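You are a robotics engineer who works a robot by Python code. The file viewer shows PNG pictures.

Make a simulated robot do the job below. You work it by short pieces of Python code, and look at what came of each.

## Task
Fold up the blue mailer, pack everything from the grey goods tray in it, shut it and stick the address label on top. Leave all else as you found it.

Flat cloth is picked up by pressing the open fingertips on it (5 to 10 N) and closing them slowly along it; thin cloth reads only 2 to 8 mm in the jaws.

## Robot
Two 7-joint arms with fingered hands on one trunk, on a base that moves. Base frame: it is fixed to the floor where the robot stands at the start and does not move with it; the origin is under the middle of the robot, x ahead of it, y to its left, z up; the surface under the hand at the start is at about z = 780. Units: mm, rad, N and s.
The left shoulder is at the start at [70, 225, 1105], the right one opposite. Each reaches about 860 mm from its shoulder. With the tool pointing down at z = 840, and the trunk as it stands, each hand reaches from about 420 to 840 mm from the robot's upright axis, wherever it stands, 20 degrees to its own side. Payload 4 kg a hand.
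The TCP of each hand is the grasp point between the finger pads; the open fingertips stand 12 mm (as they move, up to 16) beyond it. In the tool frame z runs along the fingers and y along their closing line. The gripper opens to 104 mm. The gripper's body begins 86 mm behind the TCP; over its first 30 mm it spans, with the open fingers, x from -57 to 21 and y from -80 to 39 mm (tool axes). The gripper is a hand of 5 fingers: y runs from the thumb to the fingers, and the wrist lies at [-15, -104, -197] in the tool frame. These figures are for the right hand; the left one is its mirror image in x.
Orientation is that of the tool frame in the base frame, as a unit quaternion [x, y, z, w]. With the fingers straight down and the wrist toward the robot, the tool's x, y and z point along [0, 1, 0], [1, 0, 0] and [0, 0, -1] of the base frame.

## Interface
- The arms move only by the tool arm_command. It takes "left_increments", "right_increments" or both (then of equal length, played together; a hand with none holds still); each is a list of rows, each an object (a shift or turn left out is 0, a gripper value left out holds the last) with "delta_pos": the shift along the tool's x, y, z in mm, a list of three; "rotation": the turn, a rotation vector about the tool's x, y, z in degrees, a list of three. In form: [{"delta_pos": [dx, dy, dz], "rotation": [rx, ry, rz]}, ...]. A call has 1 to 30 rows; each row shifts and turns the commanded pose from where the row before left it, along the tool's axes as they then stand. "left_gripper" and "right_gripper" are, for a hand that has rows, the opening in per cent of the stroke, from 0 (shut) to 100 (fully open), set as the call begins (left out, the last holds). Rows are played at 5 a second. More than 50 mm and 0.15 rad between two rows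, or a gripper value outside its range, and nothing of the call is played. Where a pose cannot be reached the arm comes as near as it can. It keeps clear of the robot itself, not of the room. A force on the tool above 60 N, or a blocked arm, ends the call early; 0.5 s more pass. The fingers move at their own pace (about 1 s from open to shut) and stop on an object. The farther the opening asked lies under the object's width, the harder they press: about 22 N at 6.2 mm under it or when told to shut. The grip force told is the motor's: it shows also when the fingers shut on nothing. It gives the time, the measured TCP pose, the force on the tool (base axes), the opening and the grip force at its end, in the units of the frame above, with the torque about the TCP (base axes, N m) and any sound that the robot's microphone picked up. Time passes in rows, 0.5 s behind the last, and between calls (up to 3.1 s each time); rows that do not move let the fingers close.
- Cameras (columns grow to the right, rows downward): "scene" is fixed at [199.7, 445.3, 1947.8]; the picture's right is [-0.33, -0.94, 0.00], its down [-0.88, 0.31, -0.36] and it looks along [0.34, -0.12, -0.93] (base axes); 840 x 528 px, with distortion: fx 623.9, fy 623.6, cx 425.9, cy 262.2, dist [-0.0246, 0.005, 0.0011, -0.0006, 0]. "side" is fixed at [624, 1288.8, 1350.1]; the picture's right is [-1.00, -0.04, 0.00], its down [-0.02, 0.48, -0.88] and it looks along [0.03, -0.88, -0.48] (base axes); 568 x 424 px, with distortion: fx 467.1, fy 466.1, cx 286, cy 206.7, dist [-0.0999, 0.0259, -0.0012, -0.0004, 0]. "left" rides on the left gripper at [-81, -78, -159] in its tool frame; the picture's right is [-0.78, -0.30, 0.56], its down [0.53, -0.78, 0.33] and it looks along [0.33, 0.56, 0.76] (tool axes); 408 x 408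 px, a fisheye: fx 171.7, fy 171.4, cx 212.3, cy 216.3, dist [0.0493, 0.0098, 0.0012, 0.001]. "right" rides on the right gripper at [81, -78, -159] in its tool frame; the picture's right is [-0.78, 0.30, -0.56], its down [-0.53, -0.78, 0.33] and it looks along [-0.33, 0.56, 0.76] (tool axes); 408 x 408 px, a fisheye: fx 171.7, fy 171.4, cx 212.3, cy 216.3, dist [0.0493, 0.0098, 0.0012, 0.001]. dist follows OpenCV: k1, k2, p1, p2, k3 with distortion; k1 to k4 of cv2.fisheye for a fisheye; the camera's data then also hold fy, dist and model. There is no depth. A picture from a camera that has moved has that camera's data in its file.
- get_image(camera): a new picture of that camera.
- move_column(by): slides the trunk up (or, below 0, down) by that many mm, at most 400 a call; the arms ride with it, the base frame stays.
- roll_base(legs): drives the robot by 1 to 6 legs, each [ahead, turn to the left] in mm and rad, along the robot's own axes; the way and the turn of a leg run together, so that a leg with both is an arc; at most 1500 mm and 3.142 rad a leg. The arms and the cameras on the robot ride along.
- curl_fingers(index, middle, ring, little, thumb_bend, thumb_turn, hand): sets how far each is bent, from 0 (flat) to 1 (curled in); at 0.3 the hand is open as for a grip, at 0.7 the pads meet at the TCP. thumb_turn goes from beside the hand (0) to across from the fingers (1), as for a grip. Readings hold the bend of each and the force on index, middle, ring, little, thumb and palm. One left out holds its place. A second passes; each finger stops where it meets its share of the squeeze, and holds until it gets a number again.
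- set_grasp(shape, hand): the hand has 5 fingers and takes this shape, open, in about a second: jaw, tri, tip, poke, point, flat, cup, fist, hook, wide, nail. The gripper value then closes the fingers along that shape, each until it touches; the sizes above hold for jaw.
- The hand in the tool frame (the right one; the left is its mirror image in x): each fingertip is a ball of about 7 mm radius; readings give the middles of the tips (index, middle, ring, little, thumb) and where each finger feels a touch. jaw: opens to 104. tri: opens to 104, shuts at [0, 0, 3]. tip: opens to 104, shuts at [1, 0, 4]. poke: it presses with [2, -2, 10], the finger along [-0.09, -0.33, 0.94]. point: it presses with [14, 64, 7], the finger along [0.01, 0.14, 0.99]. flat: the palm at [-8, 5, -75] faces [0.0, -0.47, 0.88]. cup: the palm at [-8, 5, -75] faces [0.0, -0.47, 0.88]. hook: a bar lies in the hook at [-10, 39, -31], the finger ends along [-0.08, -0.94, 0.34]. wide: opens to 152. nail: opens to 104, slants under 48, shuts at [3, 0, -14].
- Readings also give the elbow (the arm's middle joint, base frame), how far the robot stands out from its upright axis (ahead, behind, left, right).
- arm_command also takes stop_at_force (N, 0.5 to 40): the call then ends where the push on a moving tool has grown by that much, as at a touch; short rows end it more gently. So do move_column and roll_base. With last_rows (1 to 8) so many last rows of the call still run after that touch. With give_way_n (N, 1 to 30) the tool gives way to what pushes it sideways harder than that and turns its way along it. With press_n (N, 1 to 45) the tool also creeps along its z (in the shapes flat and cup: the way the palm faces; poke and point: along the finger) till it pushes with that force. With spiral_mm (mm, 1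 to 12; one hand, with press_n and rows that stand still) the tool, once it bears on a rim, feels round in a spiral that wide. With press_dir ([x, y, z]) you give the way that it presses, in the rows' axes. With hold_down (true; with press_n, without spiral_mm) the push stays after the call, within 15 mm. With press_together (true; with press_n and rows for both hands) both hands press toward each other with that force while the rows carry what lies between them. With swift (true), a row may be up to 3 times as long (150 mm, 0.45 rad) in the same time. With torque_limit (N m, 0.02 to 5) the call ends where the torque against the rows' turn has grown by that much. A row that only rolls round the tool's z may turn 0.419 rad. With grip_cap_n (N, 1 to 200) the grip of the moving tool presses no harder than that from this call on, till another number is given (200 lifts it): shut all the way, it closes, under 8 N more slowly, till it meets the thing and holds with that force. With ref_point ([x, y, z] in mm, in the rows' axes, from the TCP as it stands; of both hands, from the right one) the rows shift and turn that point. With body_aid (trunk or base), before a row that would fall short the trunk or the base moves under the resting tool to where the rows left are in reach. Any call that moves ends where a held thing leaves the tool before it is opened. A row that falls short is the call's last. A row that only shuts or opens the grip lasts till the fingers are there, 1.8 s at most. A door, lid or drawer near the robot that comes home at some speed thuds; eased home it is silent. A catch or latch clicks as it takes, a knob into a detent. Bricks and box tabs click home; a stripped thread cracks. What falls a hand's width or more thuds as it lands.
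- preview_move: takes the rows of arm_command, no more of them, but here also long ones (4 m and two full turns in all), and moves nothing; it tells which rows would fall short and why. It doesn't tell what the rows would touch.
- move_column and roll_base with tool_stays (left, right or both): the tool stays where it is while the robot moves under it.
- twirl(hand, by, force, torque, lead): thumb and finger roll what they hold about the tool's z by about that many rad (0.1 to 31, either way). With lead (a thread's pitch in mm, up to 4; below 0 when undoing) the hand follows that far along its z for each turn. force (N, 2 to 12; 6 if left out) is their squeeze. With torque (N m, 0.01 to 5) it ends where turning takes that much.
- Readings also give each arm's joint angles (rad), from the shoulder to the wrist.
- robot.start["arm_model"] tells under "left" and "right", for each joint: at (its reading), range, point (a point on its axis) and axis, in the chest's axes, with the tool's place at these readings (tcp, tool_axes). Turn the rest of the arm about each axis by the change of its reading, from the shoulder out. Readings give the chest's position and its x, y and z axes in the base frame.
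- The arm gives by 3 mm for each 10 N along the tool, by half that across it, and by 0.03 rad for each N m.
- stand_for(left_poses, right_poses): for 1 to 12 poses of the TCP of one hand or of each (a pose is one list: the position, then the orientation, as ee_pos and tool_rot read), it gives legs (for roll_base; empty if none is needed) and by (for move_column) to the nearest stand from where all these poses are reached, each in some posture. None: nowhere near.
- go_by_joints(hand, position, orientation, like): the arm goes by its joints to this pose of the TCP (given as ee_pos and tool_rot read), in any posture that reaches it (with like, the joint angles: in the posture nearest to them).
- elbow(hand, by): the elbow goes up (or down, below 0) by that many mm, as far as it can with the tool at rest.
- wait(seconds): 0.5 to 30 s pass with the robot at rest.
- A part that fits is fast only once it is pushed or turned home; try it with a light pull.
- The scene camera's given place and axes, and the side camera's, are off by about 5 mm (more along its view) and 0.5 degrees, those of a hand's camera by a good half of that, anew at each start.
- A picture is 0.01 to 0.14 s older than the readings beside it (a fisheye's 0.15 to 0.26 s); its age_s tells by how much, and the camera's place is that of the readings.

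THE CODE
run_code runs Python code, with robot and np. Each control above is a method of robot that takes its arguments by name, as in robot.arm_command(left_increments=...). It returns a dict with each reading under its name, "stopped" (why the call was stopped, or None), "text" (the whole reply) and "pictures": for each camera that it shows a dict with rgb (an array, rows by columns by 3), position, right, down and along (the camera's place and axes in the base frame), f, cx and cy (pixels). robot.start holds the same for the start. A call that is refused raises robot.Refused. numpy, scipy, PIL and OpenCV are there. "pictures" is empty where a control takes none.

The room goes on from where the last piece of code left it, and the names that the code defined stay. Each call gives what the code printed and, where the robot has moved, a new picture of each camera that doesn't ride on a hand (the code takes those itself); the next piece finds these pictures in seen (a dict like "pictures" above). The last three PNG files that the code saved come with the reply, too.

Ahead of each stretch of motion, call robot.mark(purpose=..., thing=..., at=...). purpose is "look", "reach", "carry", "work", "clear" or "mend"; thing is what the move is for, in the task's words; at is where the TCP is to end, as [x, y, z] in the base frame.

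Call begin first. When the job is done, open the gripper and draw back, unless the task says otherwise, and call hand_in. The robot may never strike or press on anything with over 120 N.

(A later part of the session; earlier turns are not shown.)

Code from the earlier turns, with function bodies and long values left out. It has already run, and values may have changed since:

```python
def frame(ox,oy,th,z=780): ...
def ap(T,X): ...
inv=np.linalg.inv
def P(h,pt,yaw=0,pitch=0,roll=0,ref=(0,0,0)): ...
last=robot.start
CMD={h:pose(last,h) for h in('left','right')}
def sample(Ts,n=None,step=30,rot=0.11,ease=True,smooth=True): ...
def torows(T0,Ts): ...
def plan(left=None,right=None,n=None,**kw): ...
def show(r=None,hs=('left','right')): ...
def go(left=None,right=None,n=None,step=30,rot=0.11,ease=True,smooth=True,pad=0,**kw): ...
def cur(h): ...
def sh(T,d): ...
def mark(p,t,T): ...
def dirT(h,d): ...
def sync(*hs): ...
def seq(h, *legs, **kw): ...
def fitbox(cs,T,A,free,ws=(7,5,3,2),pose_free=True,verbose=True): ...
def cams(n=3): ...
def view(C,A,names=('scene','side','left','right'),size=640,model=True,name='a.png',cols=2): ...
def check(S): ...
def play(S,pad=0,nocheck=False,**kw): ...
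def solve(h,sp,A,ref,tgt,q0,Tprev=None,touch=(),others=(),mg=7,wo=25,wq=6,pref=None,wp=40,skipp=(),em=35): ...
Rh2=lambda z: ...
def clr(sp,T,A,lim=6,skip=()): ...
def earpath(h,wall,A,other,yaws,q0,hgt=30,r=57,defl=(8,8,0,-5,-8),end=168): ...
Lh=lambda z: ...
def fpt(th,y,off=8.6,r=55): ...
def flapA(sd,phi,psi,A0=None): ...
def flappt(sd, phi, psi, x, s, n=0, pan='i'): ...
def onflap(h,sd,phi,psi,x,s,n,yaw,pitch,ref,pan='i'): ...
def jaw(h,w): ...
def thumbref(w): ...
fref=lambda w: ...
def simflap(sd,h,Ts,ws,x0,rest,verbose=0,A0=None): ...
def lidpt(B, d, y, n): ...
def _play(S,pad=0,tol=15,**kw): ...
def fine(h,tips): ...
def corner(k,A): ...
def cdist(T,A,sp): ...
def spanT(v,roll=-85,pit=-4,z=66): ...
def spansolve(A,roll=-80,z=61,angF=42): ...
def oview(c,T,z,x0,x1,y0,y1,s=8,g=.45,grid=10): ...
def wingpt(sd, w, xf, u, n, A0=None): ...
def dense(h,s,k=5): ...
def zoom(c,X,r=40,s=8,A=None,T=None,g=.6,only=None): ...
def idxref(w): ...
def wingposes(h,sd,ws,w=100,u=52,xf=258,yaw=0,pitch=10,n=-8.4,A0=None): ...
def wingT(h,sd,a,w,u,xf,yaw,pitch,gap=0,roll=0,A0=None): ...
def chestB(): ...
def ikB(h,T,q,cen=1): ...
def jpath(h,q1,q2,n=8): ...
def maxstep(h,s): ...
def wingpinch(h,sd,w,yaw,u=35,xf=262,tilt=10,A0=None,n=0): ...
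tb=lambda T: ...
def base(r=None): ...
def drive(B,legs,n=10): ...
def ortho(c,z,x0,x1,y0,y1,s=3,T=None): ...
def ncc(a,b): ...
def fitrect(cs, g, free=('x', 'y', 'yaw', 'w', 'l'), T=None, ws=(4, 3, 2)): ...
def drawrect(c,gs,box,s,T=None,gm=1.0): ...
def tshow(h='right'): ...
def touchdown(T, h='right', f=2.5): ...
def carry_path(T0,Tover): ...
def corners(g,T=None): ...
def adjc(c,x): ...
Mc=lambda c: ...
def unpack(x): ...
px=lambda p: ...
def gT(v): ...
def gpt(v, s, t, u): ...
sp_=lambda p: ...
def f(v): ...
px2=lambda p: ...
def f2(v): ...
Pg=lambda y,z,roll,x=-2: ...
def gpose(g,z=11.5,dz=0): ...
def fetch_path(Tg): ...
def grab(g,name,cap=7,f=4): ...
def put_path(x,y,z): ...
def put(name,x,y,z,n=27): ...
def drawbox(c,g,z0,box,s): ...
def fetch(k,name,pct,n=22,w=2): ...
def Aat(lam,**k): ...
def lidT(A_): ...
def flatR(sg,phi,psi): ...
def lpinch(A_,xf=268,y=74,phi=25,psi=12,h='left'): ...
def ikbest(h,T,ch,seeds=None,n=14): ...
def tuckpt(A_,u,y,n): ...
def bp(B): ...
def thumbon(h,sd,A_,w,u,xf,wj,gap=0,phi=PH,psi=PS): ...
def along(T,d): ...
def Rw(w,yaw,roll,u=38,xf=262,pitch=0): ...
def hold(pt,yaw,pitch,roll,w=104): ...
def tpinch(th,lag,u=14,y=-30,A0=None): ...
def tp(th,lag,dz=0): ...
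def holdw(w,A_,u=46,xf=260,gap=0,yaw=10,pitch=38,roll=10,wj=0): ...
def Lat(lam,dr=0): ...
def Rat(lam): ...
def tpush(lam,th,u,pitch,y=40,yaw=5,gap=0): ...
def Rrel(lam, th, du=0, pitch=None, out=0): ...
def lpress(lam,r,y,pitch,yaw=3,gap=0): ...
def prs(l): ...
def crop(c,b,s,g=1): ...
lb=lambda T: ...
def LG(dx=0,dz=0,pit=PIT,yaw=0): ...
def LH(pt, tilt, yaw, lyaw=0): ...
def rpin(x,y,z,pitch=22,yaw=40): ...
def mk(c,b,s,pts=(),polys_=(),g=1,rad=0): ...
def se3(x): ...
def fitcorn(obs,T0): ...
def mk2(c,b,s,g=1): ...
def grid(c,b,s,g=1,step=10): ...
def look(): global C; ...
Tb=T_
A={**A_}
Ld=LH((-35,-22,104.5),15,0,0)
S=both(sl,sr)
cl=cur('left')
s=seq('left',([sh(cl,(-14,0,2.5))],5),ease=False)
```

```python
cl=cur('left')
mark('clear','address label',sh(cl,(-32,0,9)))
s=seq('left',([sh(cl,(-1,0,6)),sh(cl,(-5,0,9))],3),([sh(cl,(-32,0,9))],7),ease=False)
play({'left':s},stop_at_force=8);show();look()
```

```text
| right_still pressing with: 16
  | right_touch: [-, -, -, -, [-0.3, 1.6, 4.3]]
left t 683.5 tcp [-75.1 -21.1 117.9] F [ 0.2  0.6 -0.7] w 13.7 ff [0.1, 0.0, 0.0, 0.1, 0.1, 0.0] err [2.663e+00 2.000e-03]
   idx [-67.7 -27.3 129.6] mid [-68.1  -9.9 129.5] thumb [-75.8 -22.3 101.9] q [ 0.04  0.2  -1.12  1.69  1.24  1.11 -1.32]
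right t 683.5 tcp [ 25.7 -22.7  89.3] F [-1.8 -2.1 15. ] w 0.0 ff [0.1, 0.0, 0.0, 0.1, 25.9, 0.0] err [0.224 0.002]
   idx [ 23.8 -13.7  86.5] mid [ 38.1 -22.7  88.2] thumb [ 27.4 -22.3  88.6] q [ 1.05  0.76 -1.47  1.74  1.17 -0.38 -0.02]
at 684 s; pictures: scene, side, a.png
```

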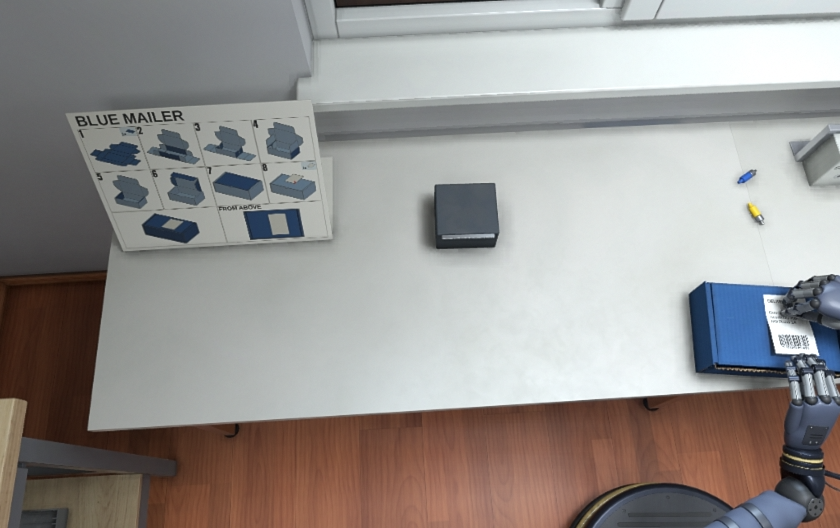

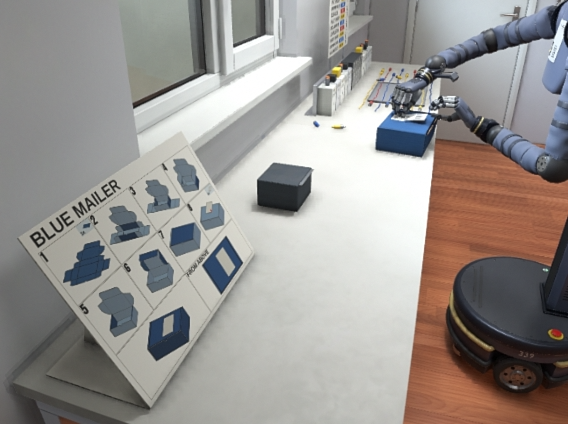

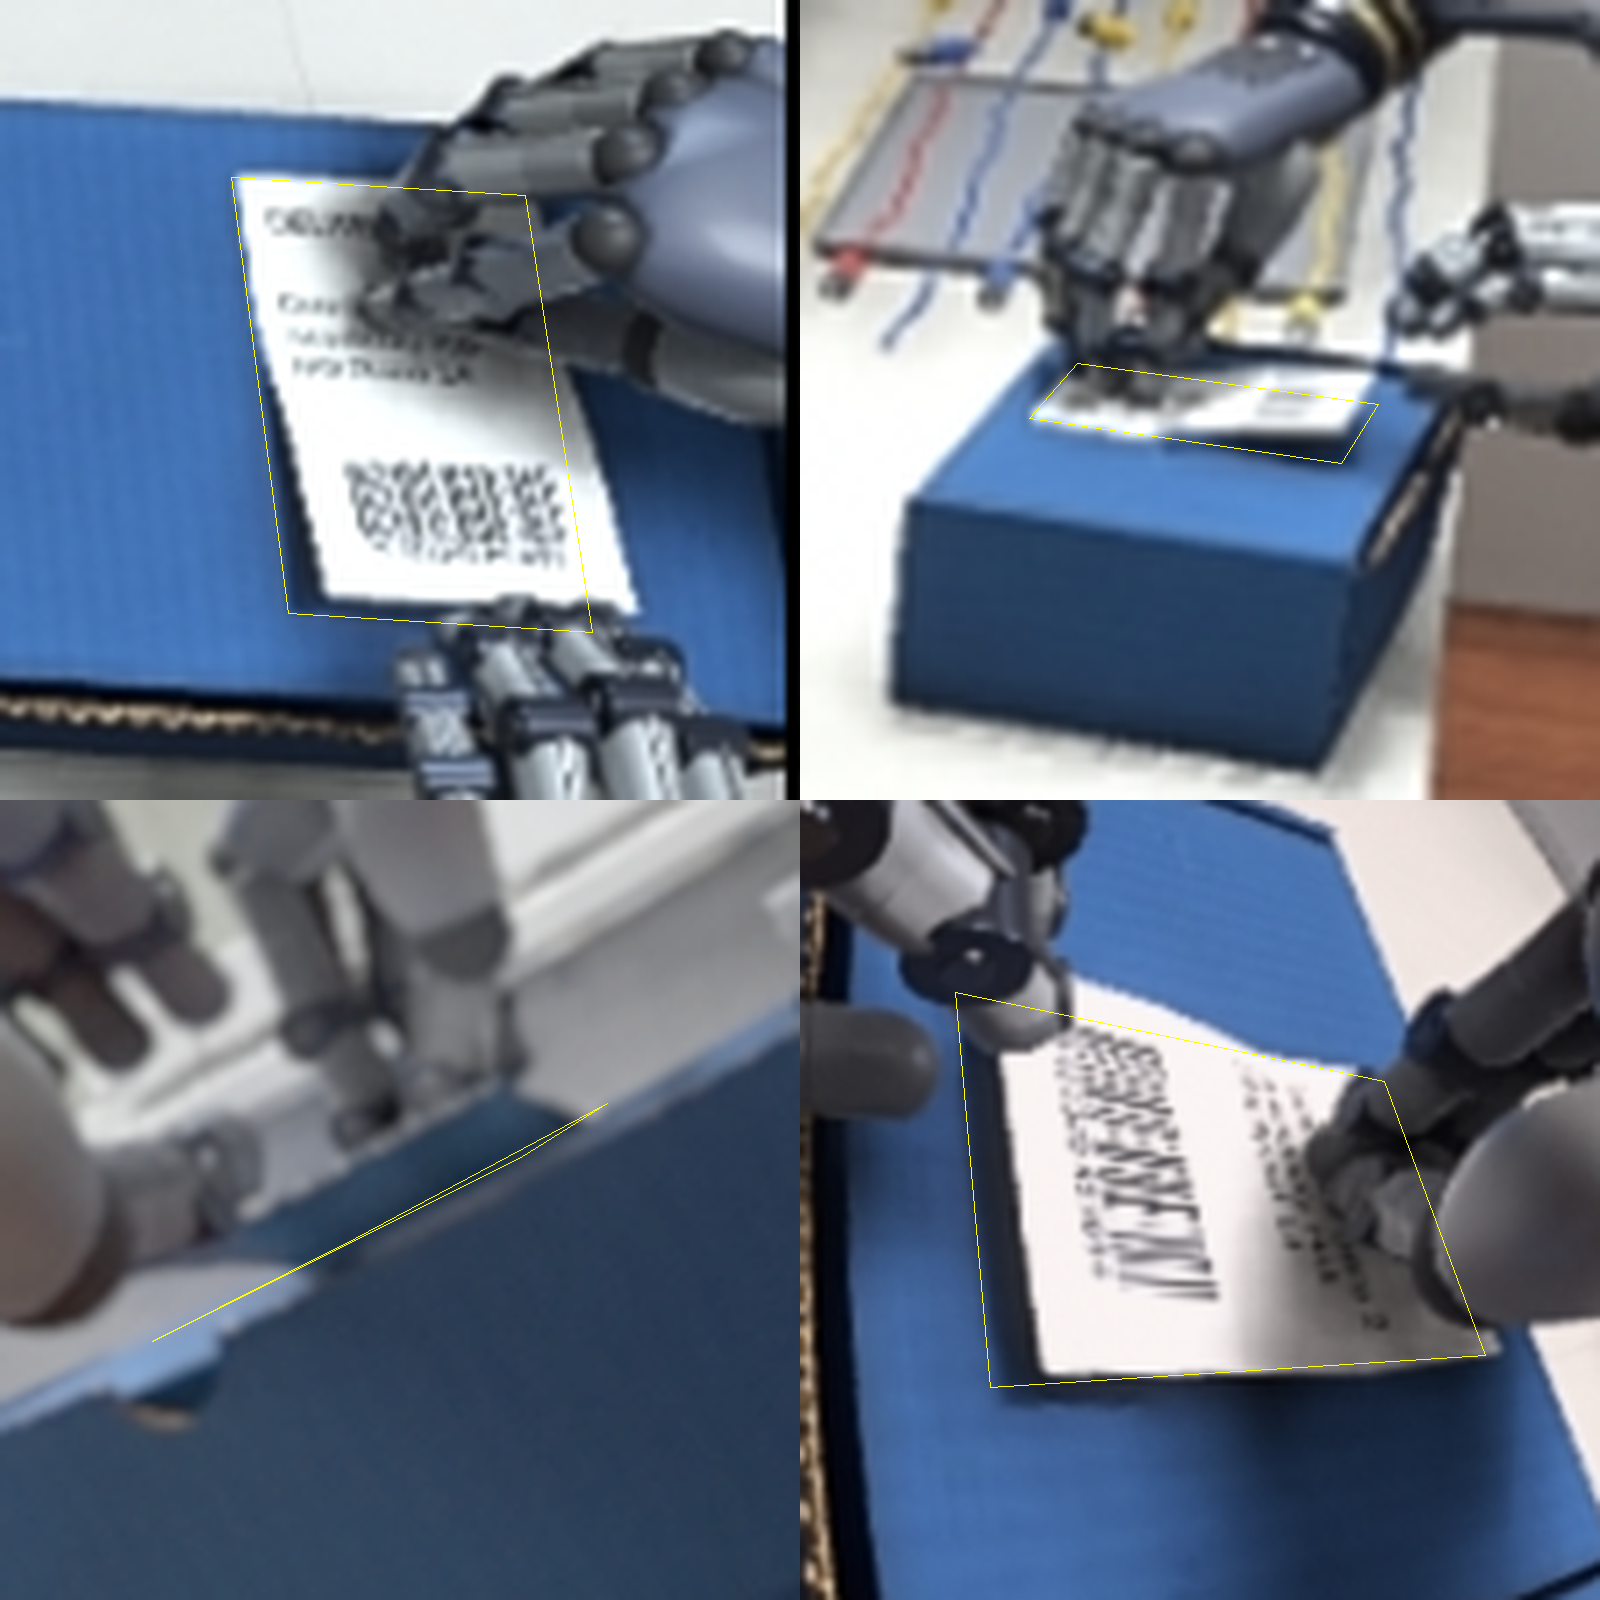

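```python
sync('right');cr_=cur('right');W=sh(cr_,(28,0,0))
mark('mend','blue mailer',W)
play({'right':seq('right',([W],5),ease=True)},press_n=12,press_dir=dirT('right',(0,0,-1)),hold_down=True);show()
C=cams(3);best=[]
for dx in (0,14,28):
    T_,A_=fitbox([C['scene'],C['side'],C['right']],Tb@frame(dx,0,0),A,['lid']);print((inv(Tb)@T_)[:3,3].round(1));best.append(T_)
view(C,A,size=700,model=False)
```

```text
| right_still pressing with: 12
left t 684.9 tcp [-75.4 -20.7 118. ] F [ 0.2 -0.3 -0.3] w 13.7 ff [0.1, 0.0, 0.1, 0.0, 0.1, 0.1] err [2.576 0.003]
   idx [-67.9 -26.9 129.7] mid [-68.4  -9.5 129.6] thumb [-76.1 -21.9 102. ] q [ 0.04  0.2  -1.12  1.69  1.24  1.11 -1.32]
right t 684.9 tcp [ 50.7 -20.6  89.6] F [-4.   1.  11.3] w 0.0 ff [0.1, 0.1, 0.0, 0.1, 0.1, 0.0] err [0. 0.]
   idx [ 48.9 -11.1  87.1] mid [ 62.4 -21.1  87.9] thumb [ 52.5 -20.1  88.9] q [ 1.1   0.71 -1.5   1.64  1.36 -0.37 -0.19]
fit [ 262.9 -251.   -22.4] {'B': 91.0, 'lid': 88.3, 'wL': 90.0, 'F': 88.0, 'eFL': 90.0, 'eFR': 85.9, 'eBL': 90.0, 'eBR': 93.1, 'oR': 90.0, 'sR': 90.0, 'iR': 91.0, 'oL': 90.0, 'sL': 90.0, 'iL': 91.0, 'wR': 90.0, 'tuck': 90.0} [169, 272, 158] 0.53
[ 2.9 -0.   0. ]
fit [ 266.5 -252.5  -21.8] {'B': 91.0, 'lid': 89.5, 'wL': 90.0, 'F': 88.0, 'eFL': 90.0, 'eFR': 85.9, 'eBL': 90.0, 'eBR': 93.1, 'oR': 90.0, 'sR': 90.0, 'iR': 91.0, 'oL': 90.0, 'sL': 90.0, 'iL': 91.0, 'wR': 90.0, 'tuck': 90.0} [175, 269, 191] 0.6
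[ 6.9 -0.   0. ]
fit [ 286.6 -260.8  -22.7] {'B': 91.0, 'lid': 89.0, 'wL': 90.0, 'F': 88.0, 'eFL': 90.0, 'eFR': 85.9, 'eBL': 90.0, 'eBR': 93.1, 'oR': 90.0, 'sR': 90.0, 'iR': 91.0, 'oL': 90.0, 'sL': 90.0, 'iL': 91.0, 'wR': 90.0, 'tuck': 90.0} [102, 174, 123] 0.49
[28.6  0.3  0. ]
at 685 s; pictures: scene, side, a.png
```

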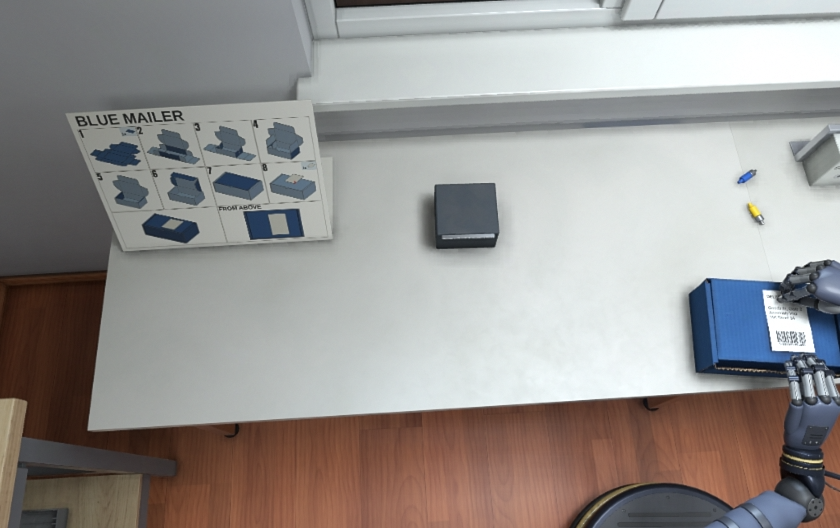

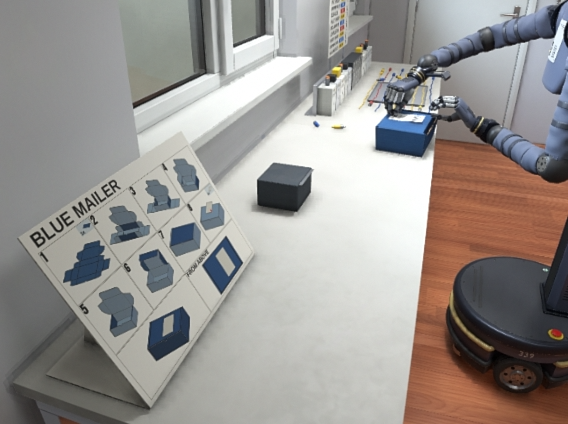

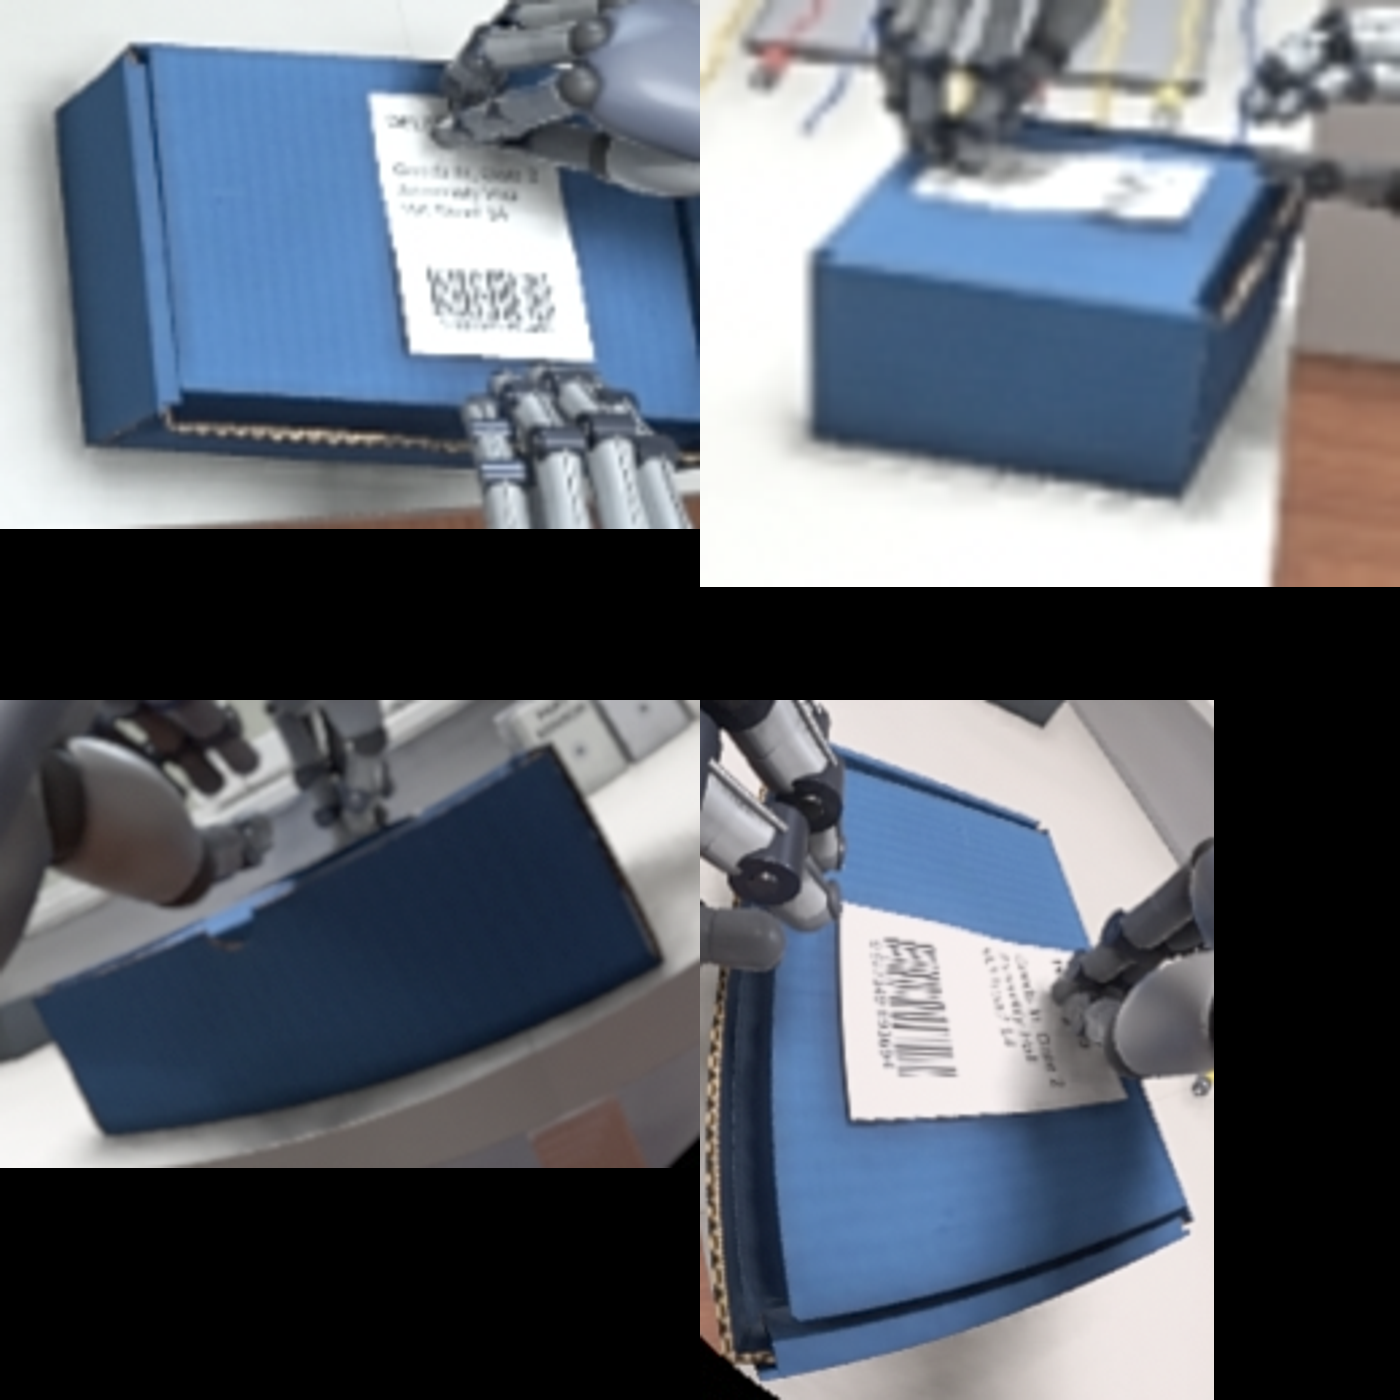

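```python
T_,A_=fitbox([C['scene'],C['side'],C['right'],C['left']],Tb,{**A,'B':86,'lid':95,'tuck':84},['B','lid'],ws=(4,3,2))
print((inv(Tb)@T_)[:3,3].round(1),ap(lidT(A_),[[155,0,1.4],[305,0,1.4]]).round(1))
Tb=T_;view(C,A_,size=800)
g=fitrect([C['scene'],C['right']],dict(x=8,y=-22,yaw=1,w=114,l=76,z=80),free=('x','y','yaw'),T=Tb)
```

```text
fit [ 261.3 -250.   -22.5] {'B': 86.4, 'lid': 94.1, 'wL': 90.0, 'F': 88.0, 'eFL': 90.0, 'eFR': 85.9, 'eBL': 90.0, 'eBR': 93.1, 'oR': 90.0, 'sR': 90.0, 'iR': 91.0, 'oL': 90.0, 'sL': 90.0, 'iL': 91.0, 'wR': 90.0, 'tuck': 84.0} [191, 270, 180, 157] 0.44
[1.1 0.3 0. ] [[ 82.4   0.   78.7]
 [-67.6   0.   77.4]]
{'x': 11.0, 'y': -22.5, 'yaw': 0.8, 'w': 114, 'l': 76, 'z': 80} [41, 41]
at 685 s; pictures: a.png
```

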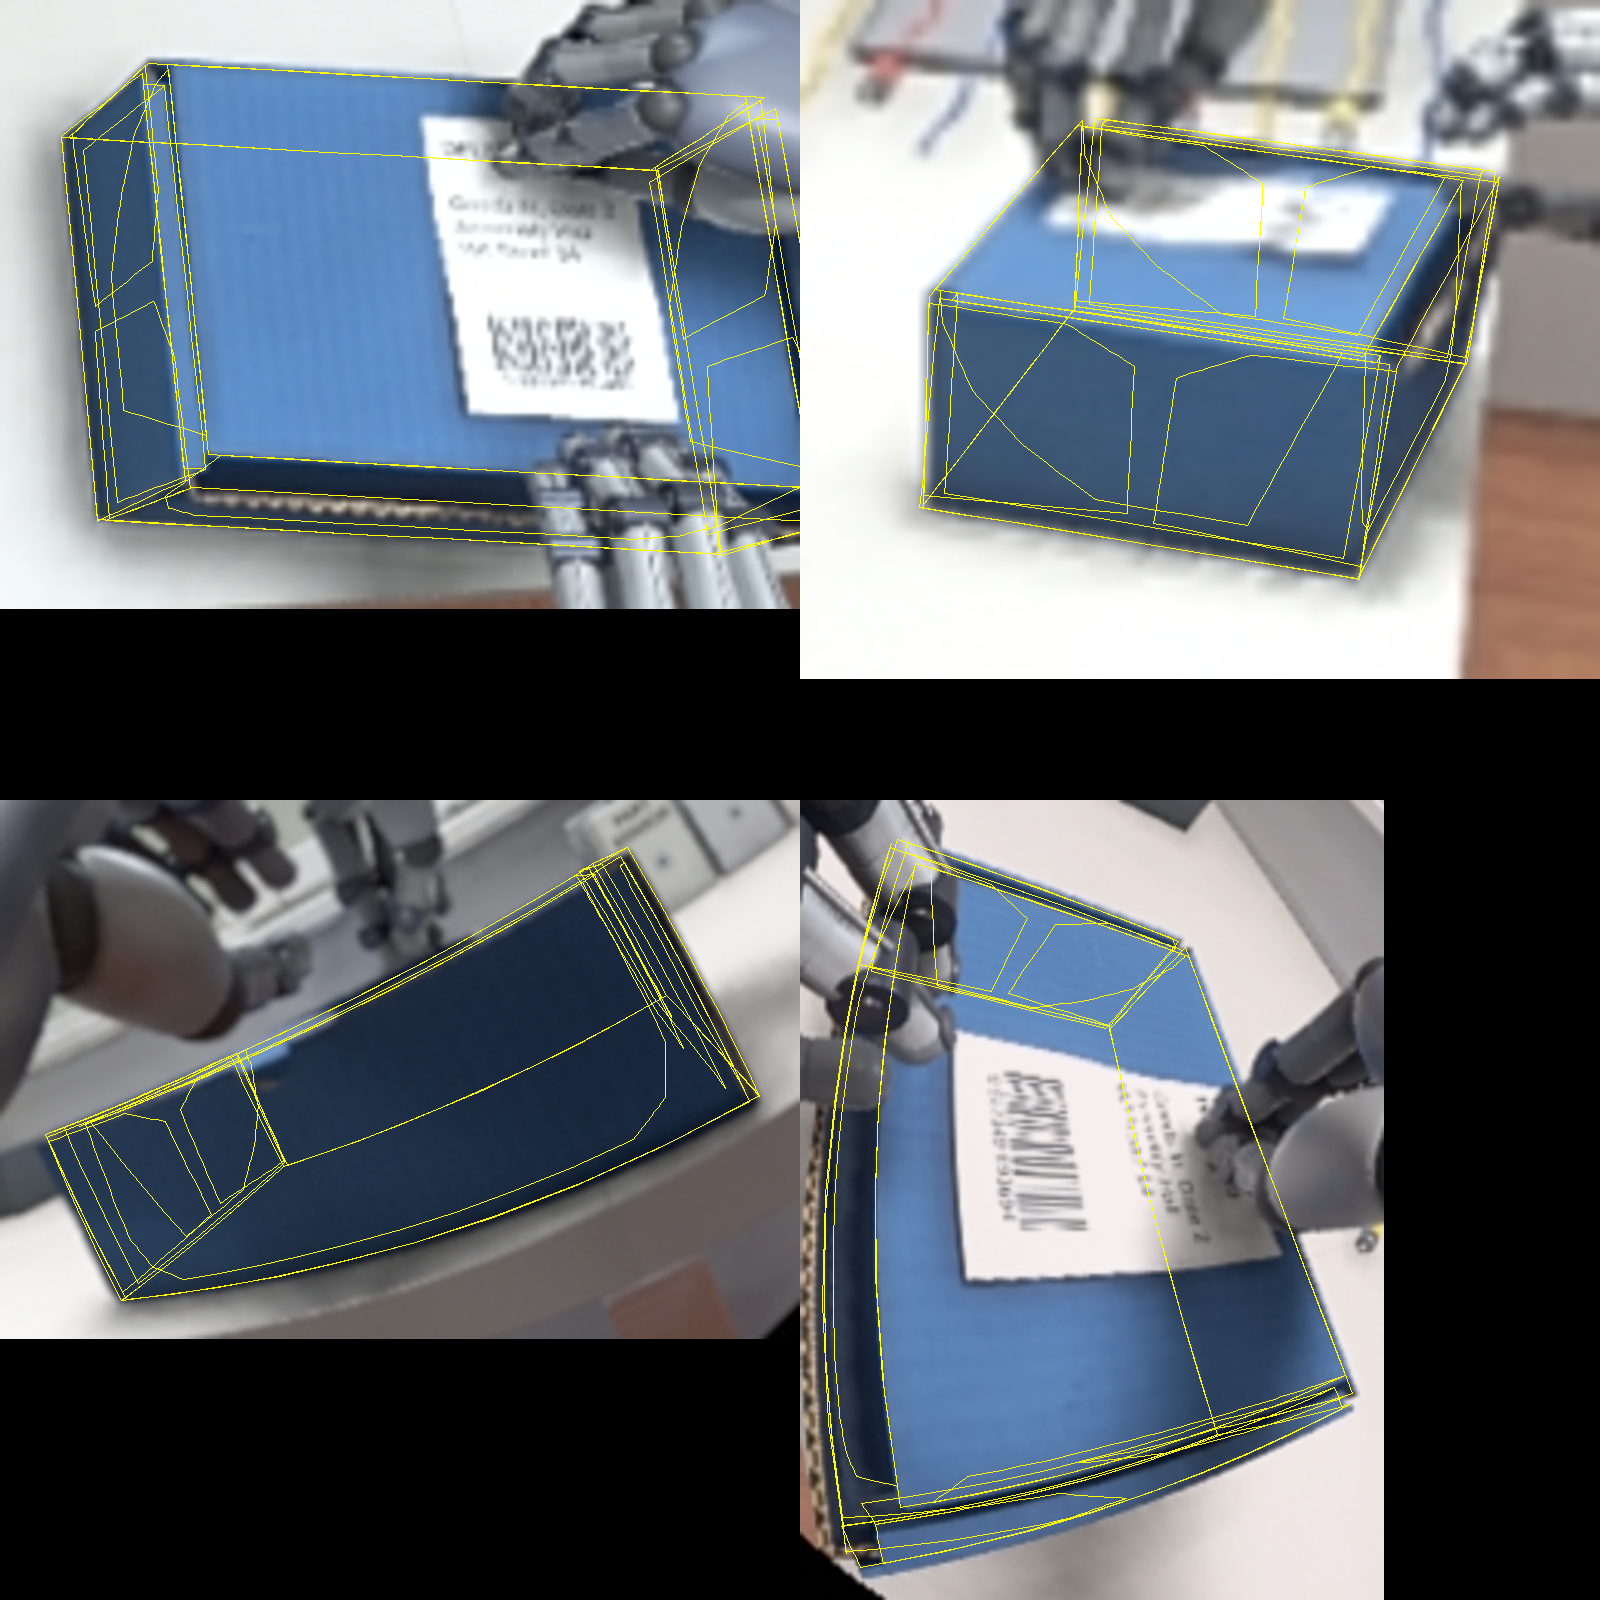

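```python
Lf1=P('left',(-105,10,135),-6,72,0);Lf2=P('left',(-125,150,190),-20,60,0)
S=plan(left=[Lf1,Lf2],n=7);print(check(S),[clr(jaw('left',104),inv(Tb)@T,A_,25) for T in S['left']][:4])
sync('right');cr_=cur('right');z=cr_[2,3]
def Wp(x,y): return sh(cr_,(x-cr_[0,3],y-cr_[1,3],0))
path=[(46,-53),(43,2),(17,2),(17,-54),(-11,-54),(-11,2),(-37,2),(-39,-54),(-47,-48)]
s=sample([CMD['right']]+[Tb@Wp(*p) for p in path],29,ease=False,smooth=True)
print(np.array([(inv(Tb)@T)[:2,3] for T in s]).round().tolist(),maxstep('right',s))
print(robot.preview_move(right_increments=torows(CMD['right'],s),left_increments=torows(CMD['left'],[Tb@Lf2]*len(s)))['text'].split('\n')[0])
```

```text
(True, 'every row is in reach') [{'th3/F': 14.3}, {}, {}, {}]
[[48.0, -40.0], [46.0, -51.0], [46.0, -52.0], [46.0, -43.0], [46.0, -28.0], [45.0, -12.0], [44.0, 0.0], [37.0, 4.0], [22.0, 3.0], [15.0, -1.0], [15.0, -13.0], [18.0, -29.0], [20.0, -44.0], [18.0, -53.0], [7.0, -56.0], [-7.0, -56.0], [-12.0, -51.0], [-12.0, -39.0], [-11.0, -24.0], [-10.0, -10.0], [-11.0, 0.0], [-18.0, 4.0], [-33.0, 3.0], [-40.0, -1.0], [-40.0, -13.0], [-38.0, -30.0], [-37.0, -45.0], [-38.0, -54.0], [-47.0, -48.0]] [17.975  0.   ]
every row is in reach
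at 685 s; pictures: scene, side
```

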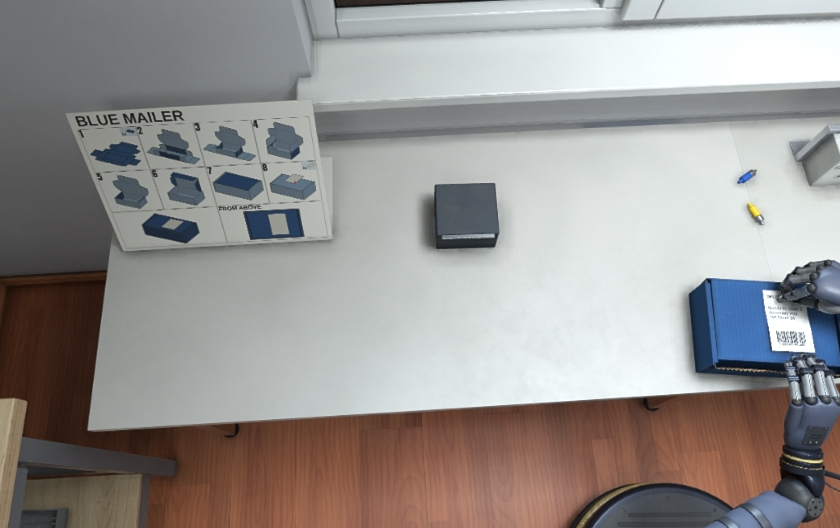

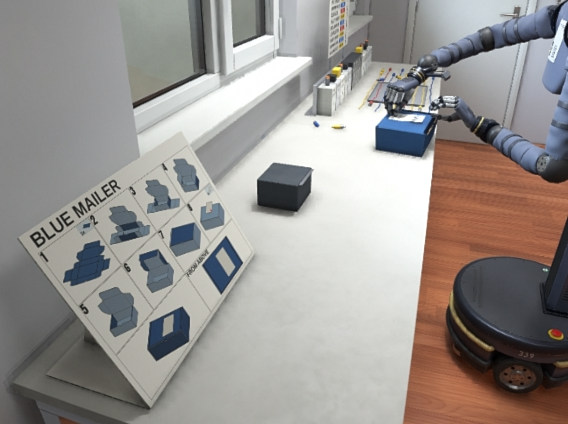

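```python
Lf2=P('left',(-115,110,170),-15,62,0)
mark('clear','address label',Lf2)
go(left=[Lf1,Lf2],n=6)
sync('right');cr_=cur('right');s=sample([CMD['right']]+[Tb@Wp(*p) for p in path],29,ease=False,smooth=True)
mark('work','address label',Wp(*path[-1]))
play({'right':s},press_n=10,press_dir=dirT('right',(0,0,-1)));show()
C=cams(3);T_,A_=fitbox([C['scene'],C['side'],C['right'],C['left']],Tb,{**A,'B':89,'lid':92,'tuck':88},['B','lid'],ws=(5,3,2))
print((inv(Tb)@T_)[:3,3].round(1));view(C,A_,size=800,model=False)
```

```text
| right_still pressing with: 12
left t 692.9 tcp [-110.1  111.4  166.6] F [ 0.4 -0.  -0.6] w 13.7 ff [0.0, 0.1, 0.0, 0.0, 0.1, 0.0] err [6.095e+00 5.000e-03]
   idx [-102.1  102.9  176.2] mid [-98.1 119.8 176.3] thumb [-114.7  111.4  151.2] q [-0.06  0.84 -0.93  2.31  1.75  0.81 -1.4 ]
right t 692.9 tcp [-42.3 -51.1  87.1] F [ 1.7 -1.3 10.4] w 0.0 ff [0.0, 0.1, 0.0, 0.0, 0.0, 0.0] err [0. 0.]
   idx [-44.1 -41.6  84.5] mid [-29.5 -49.7  85.1] thumb [-38.7 -49.9  87.3] q [ 0.88  0.91 -1.36  2.    0.92 -0.43  0.15]
fit [ 260.8 -248.8  -22.8] {'B': 85.7, 'lid': 96.6, 'wL': 90.0, 'F': 88.0, 'eFL': 90.0, 'eFR': 85.9, 'eBL': 90.0, 'eBR': 93.1, 'oR': 90.0, 'sR': 90.0, 'iR': 91.0, 'oL': 90.0, 'sL': 90.0, 'iL': 91.0, 'wR': 90.0, 'tuck': 88.0} [221, 267, 235, 183] 0.44
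[-0.9  0.9  0. ]
at 693 s; pictures: scene, side, a.png
```

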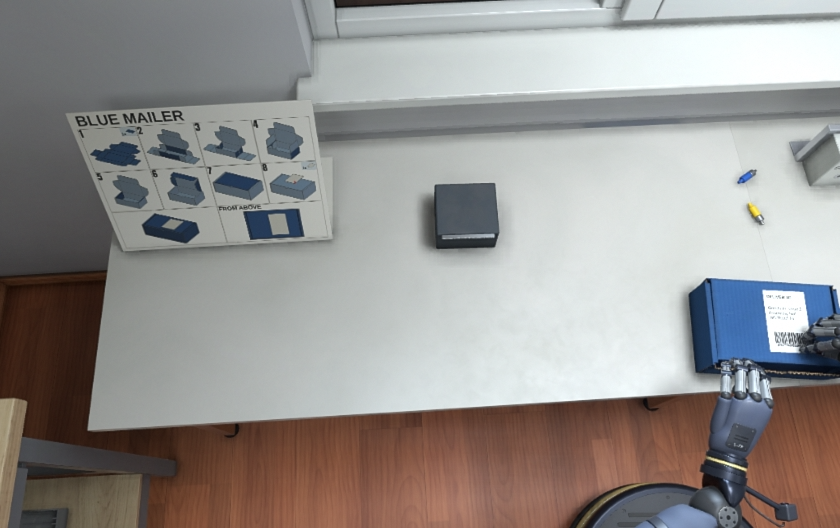

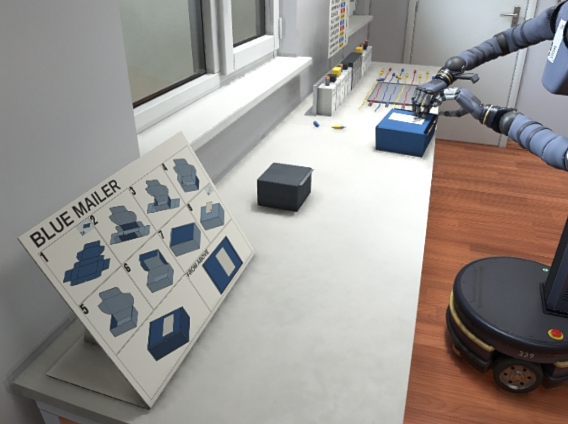

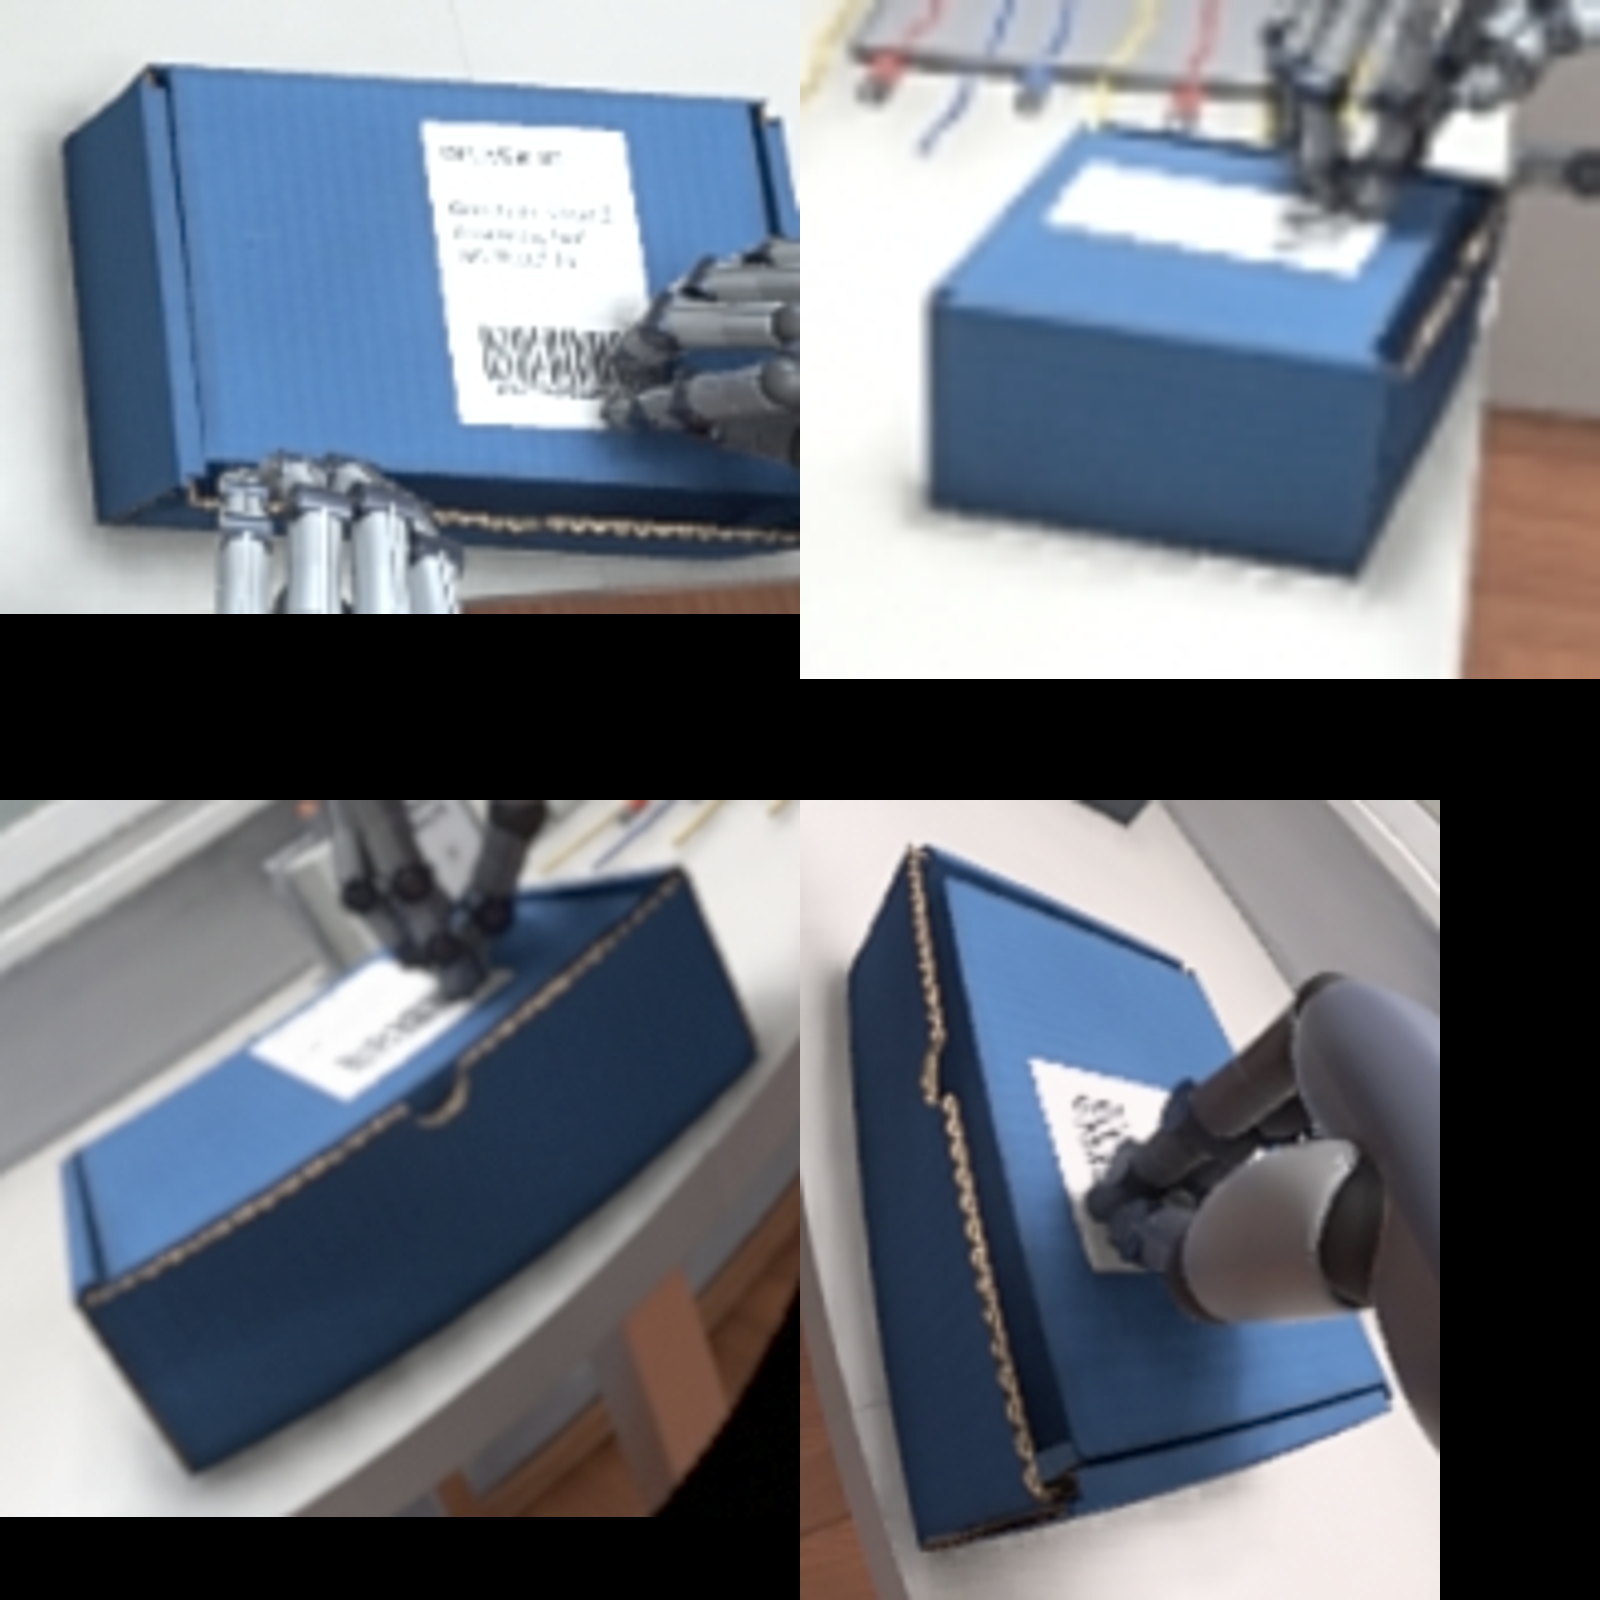

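```python
Tb=T_;A=A_
cr_=cur('right');W=sh(cr_,(6,0,30))
mark('clear','address label',W)
go(right=[sh(cr_,(0,0,10)),W],n=4);show(hs=['right'])
C=cams(4);T_,A_=fitbox([C['scene'],C['side'],C['right'],C['left']],Tb,{**A,'F':86},['B','lid','F'],ws=(4,3,2))
print((inv(Tb)@T_)[:3,3].round(1),ap(lidT(A_),[[155,0,1.4],[305,0,1.4]]).round(1));Tb=T_;A=A_;view(C,A_,size=800)
```

```text
right t 694.2 tcp [-37.5 -49.  108.6] F [-0.  -0.4  0.2] w 0.0 ff [0.1, 0.1, 0.0, 0.0, 0.0, 0.0] err [9.367 0.014]
   idx [-39.8 -40.8 106.1] mid [-24.3 -48.7 105.6] thumb [-35.2 -48.6 108.3] q [ 0.94  0.92 -1.36  2.02  0.98 -0.48  0.15]
fit [ 261.1 -249.4  -22.7] {'B': 85.9, 'lid': 96.6, 'wL': 90.0, 'F': 87.9, 'eFL': 90.0, 'eFR': 85.9, 'eBL': 90.0, 'eBR': 93.1, 'oR': 90.0, 'sR': 90.0, 'iR': 91.0, 'oL': 90.0, 'sL': 90.0, 'iL': 91.0, 'wR': 90.0, 'tuck': 88.0} [220, 283, 257, 231] 0.34
[ 0.5 -0.4  0. ] [[ 83.    0.   78.7]
 [-66.8   0.   72.2]]
at 702 s; pictures: scene, side, a.png
```

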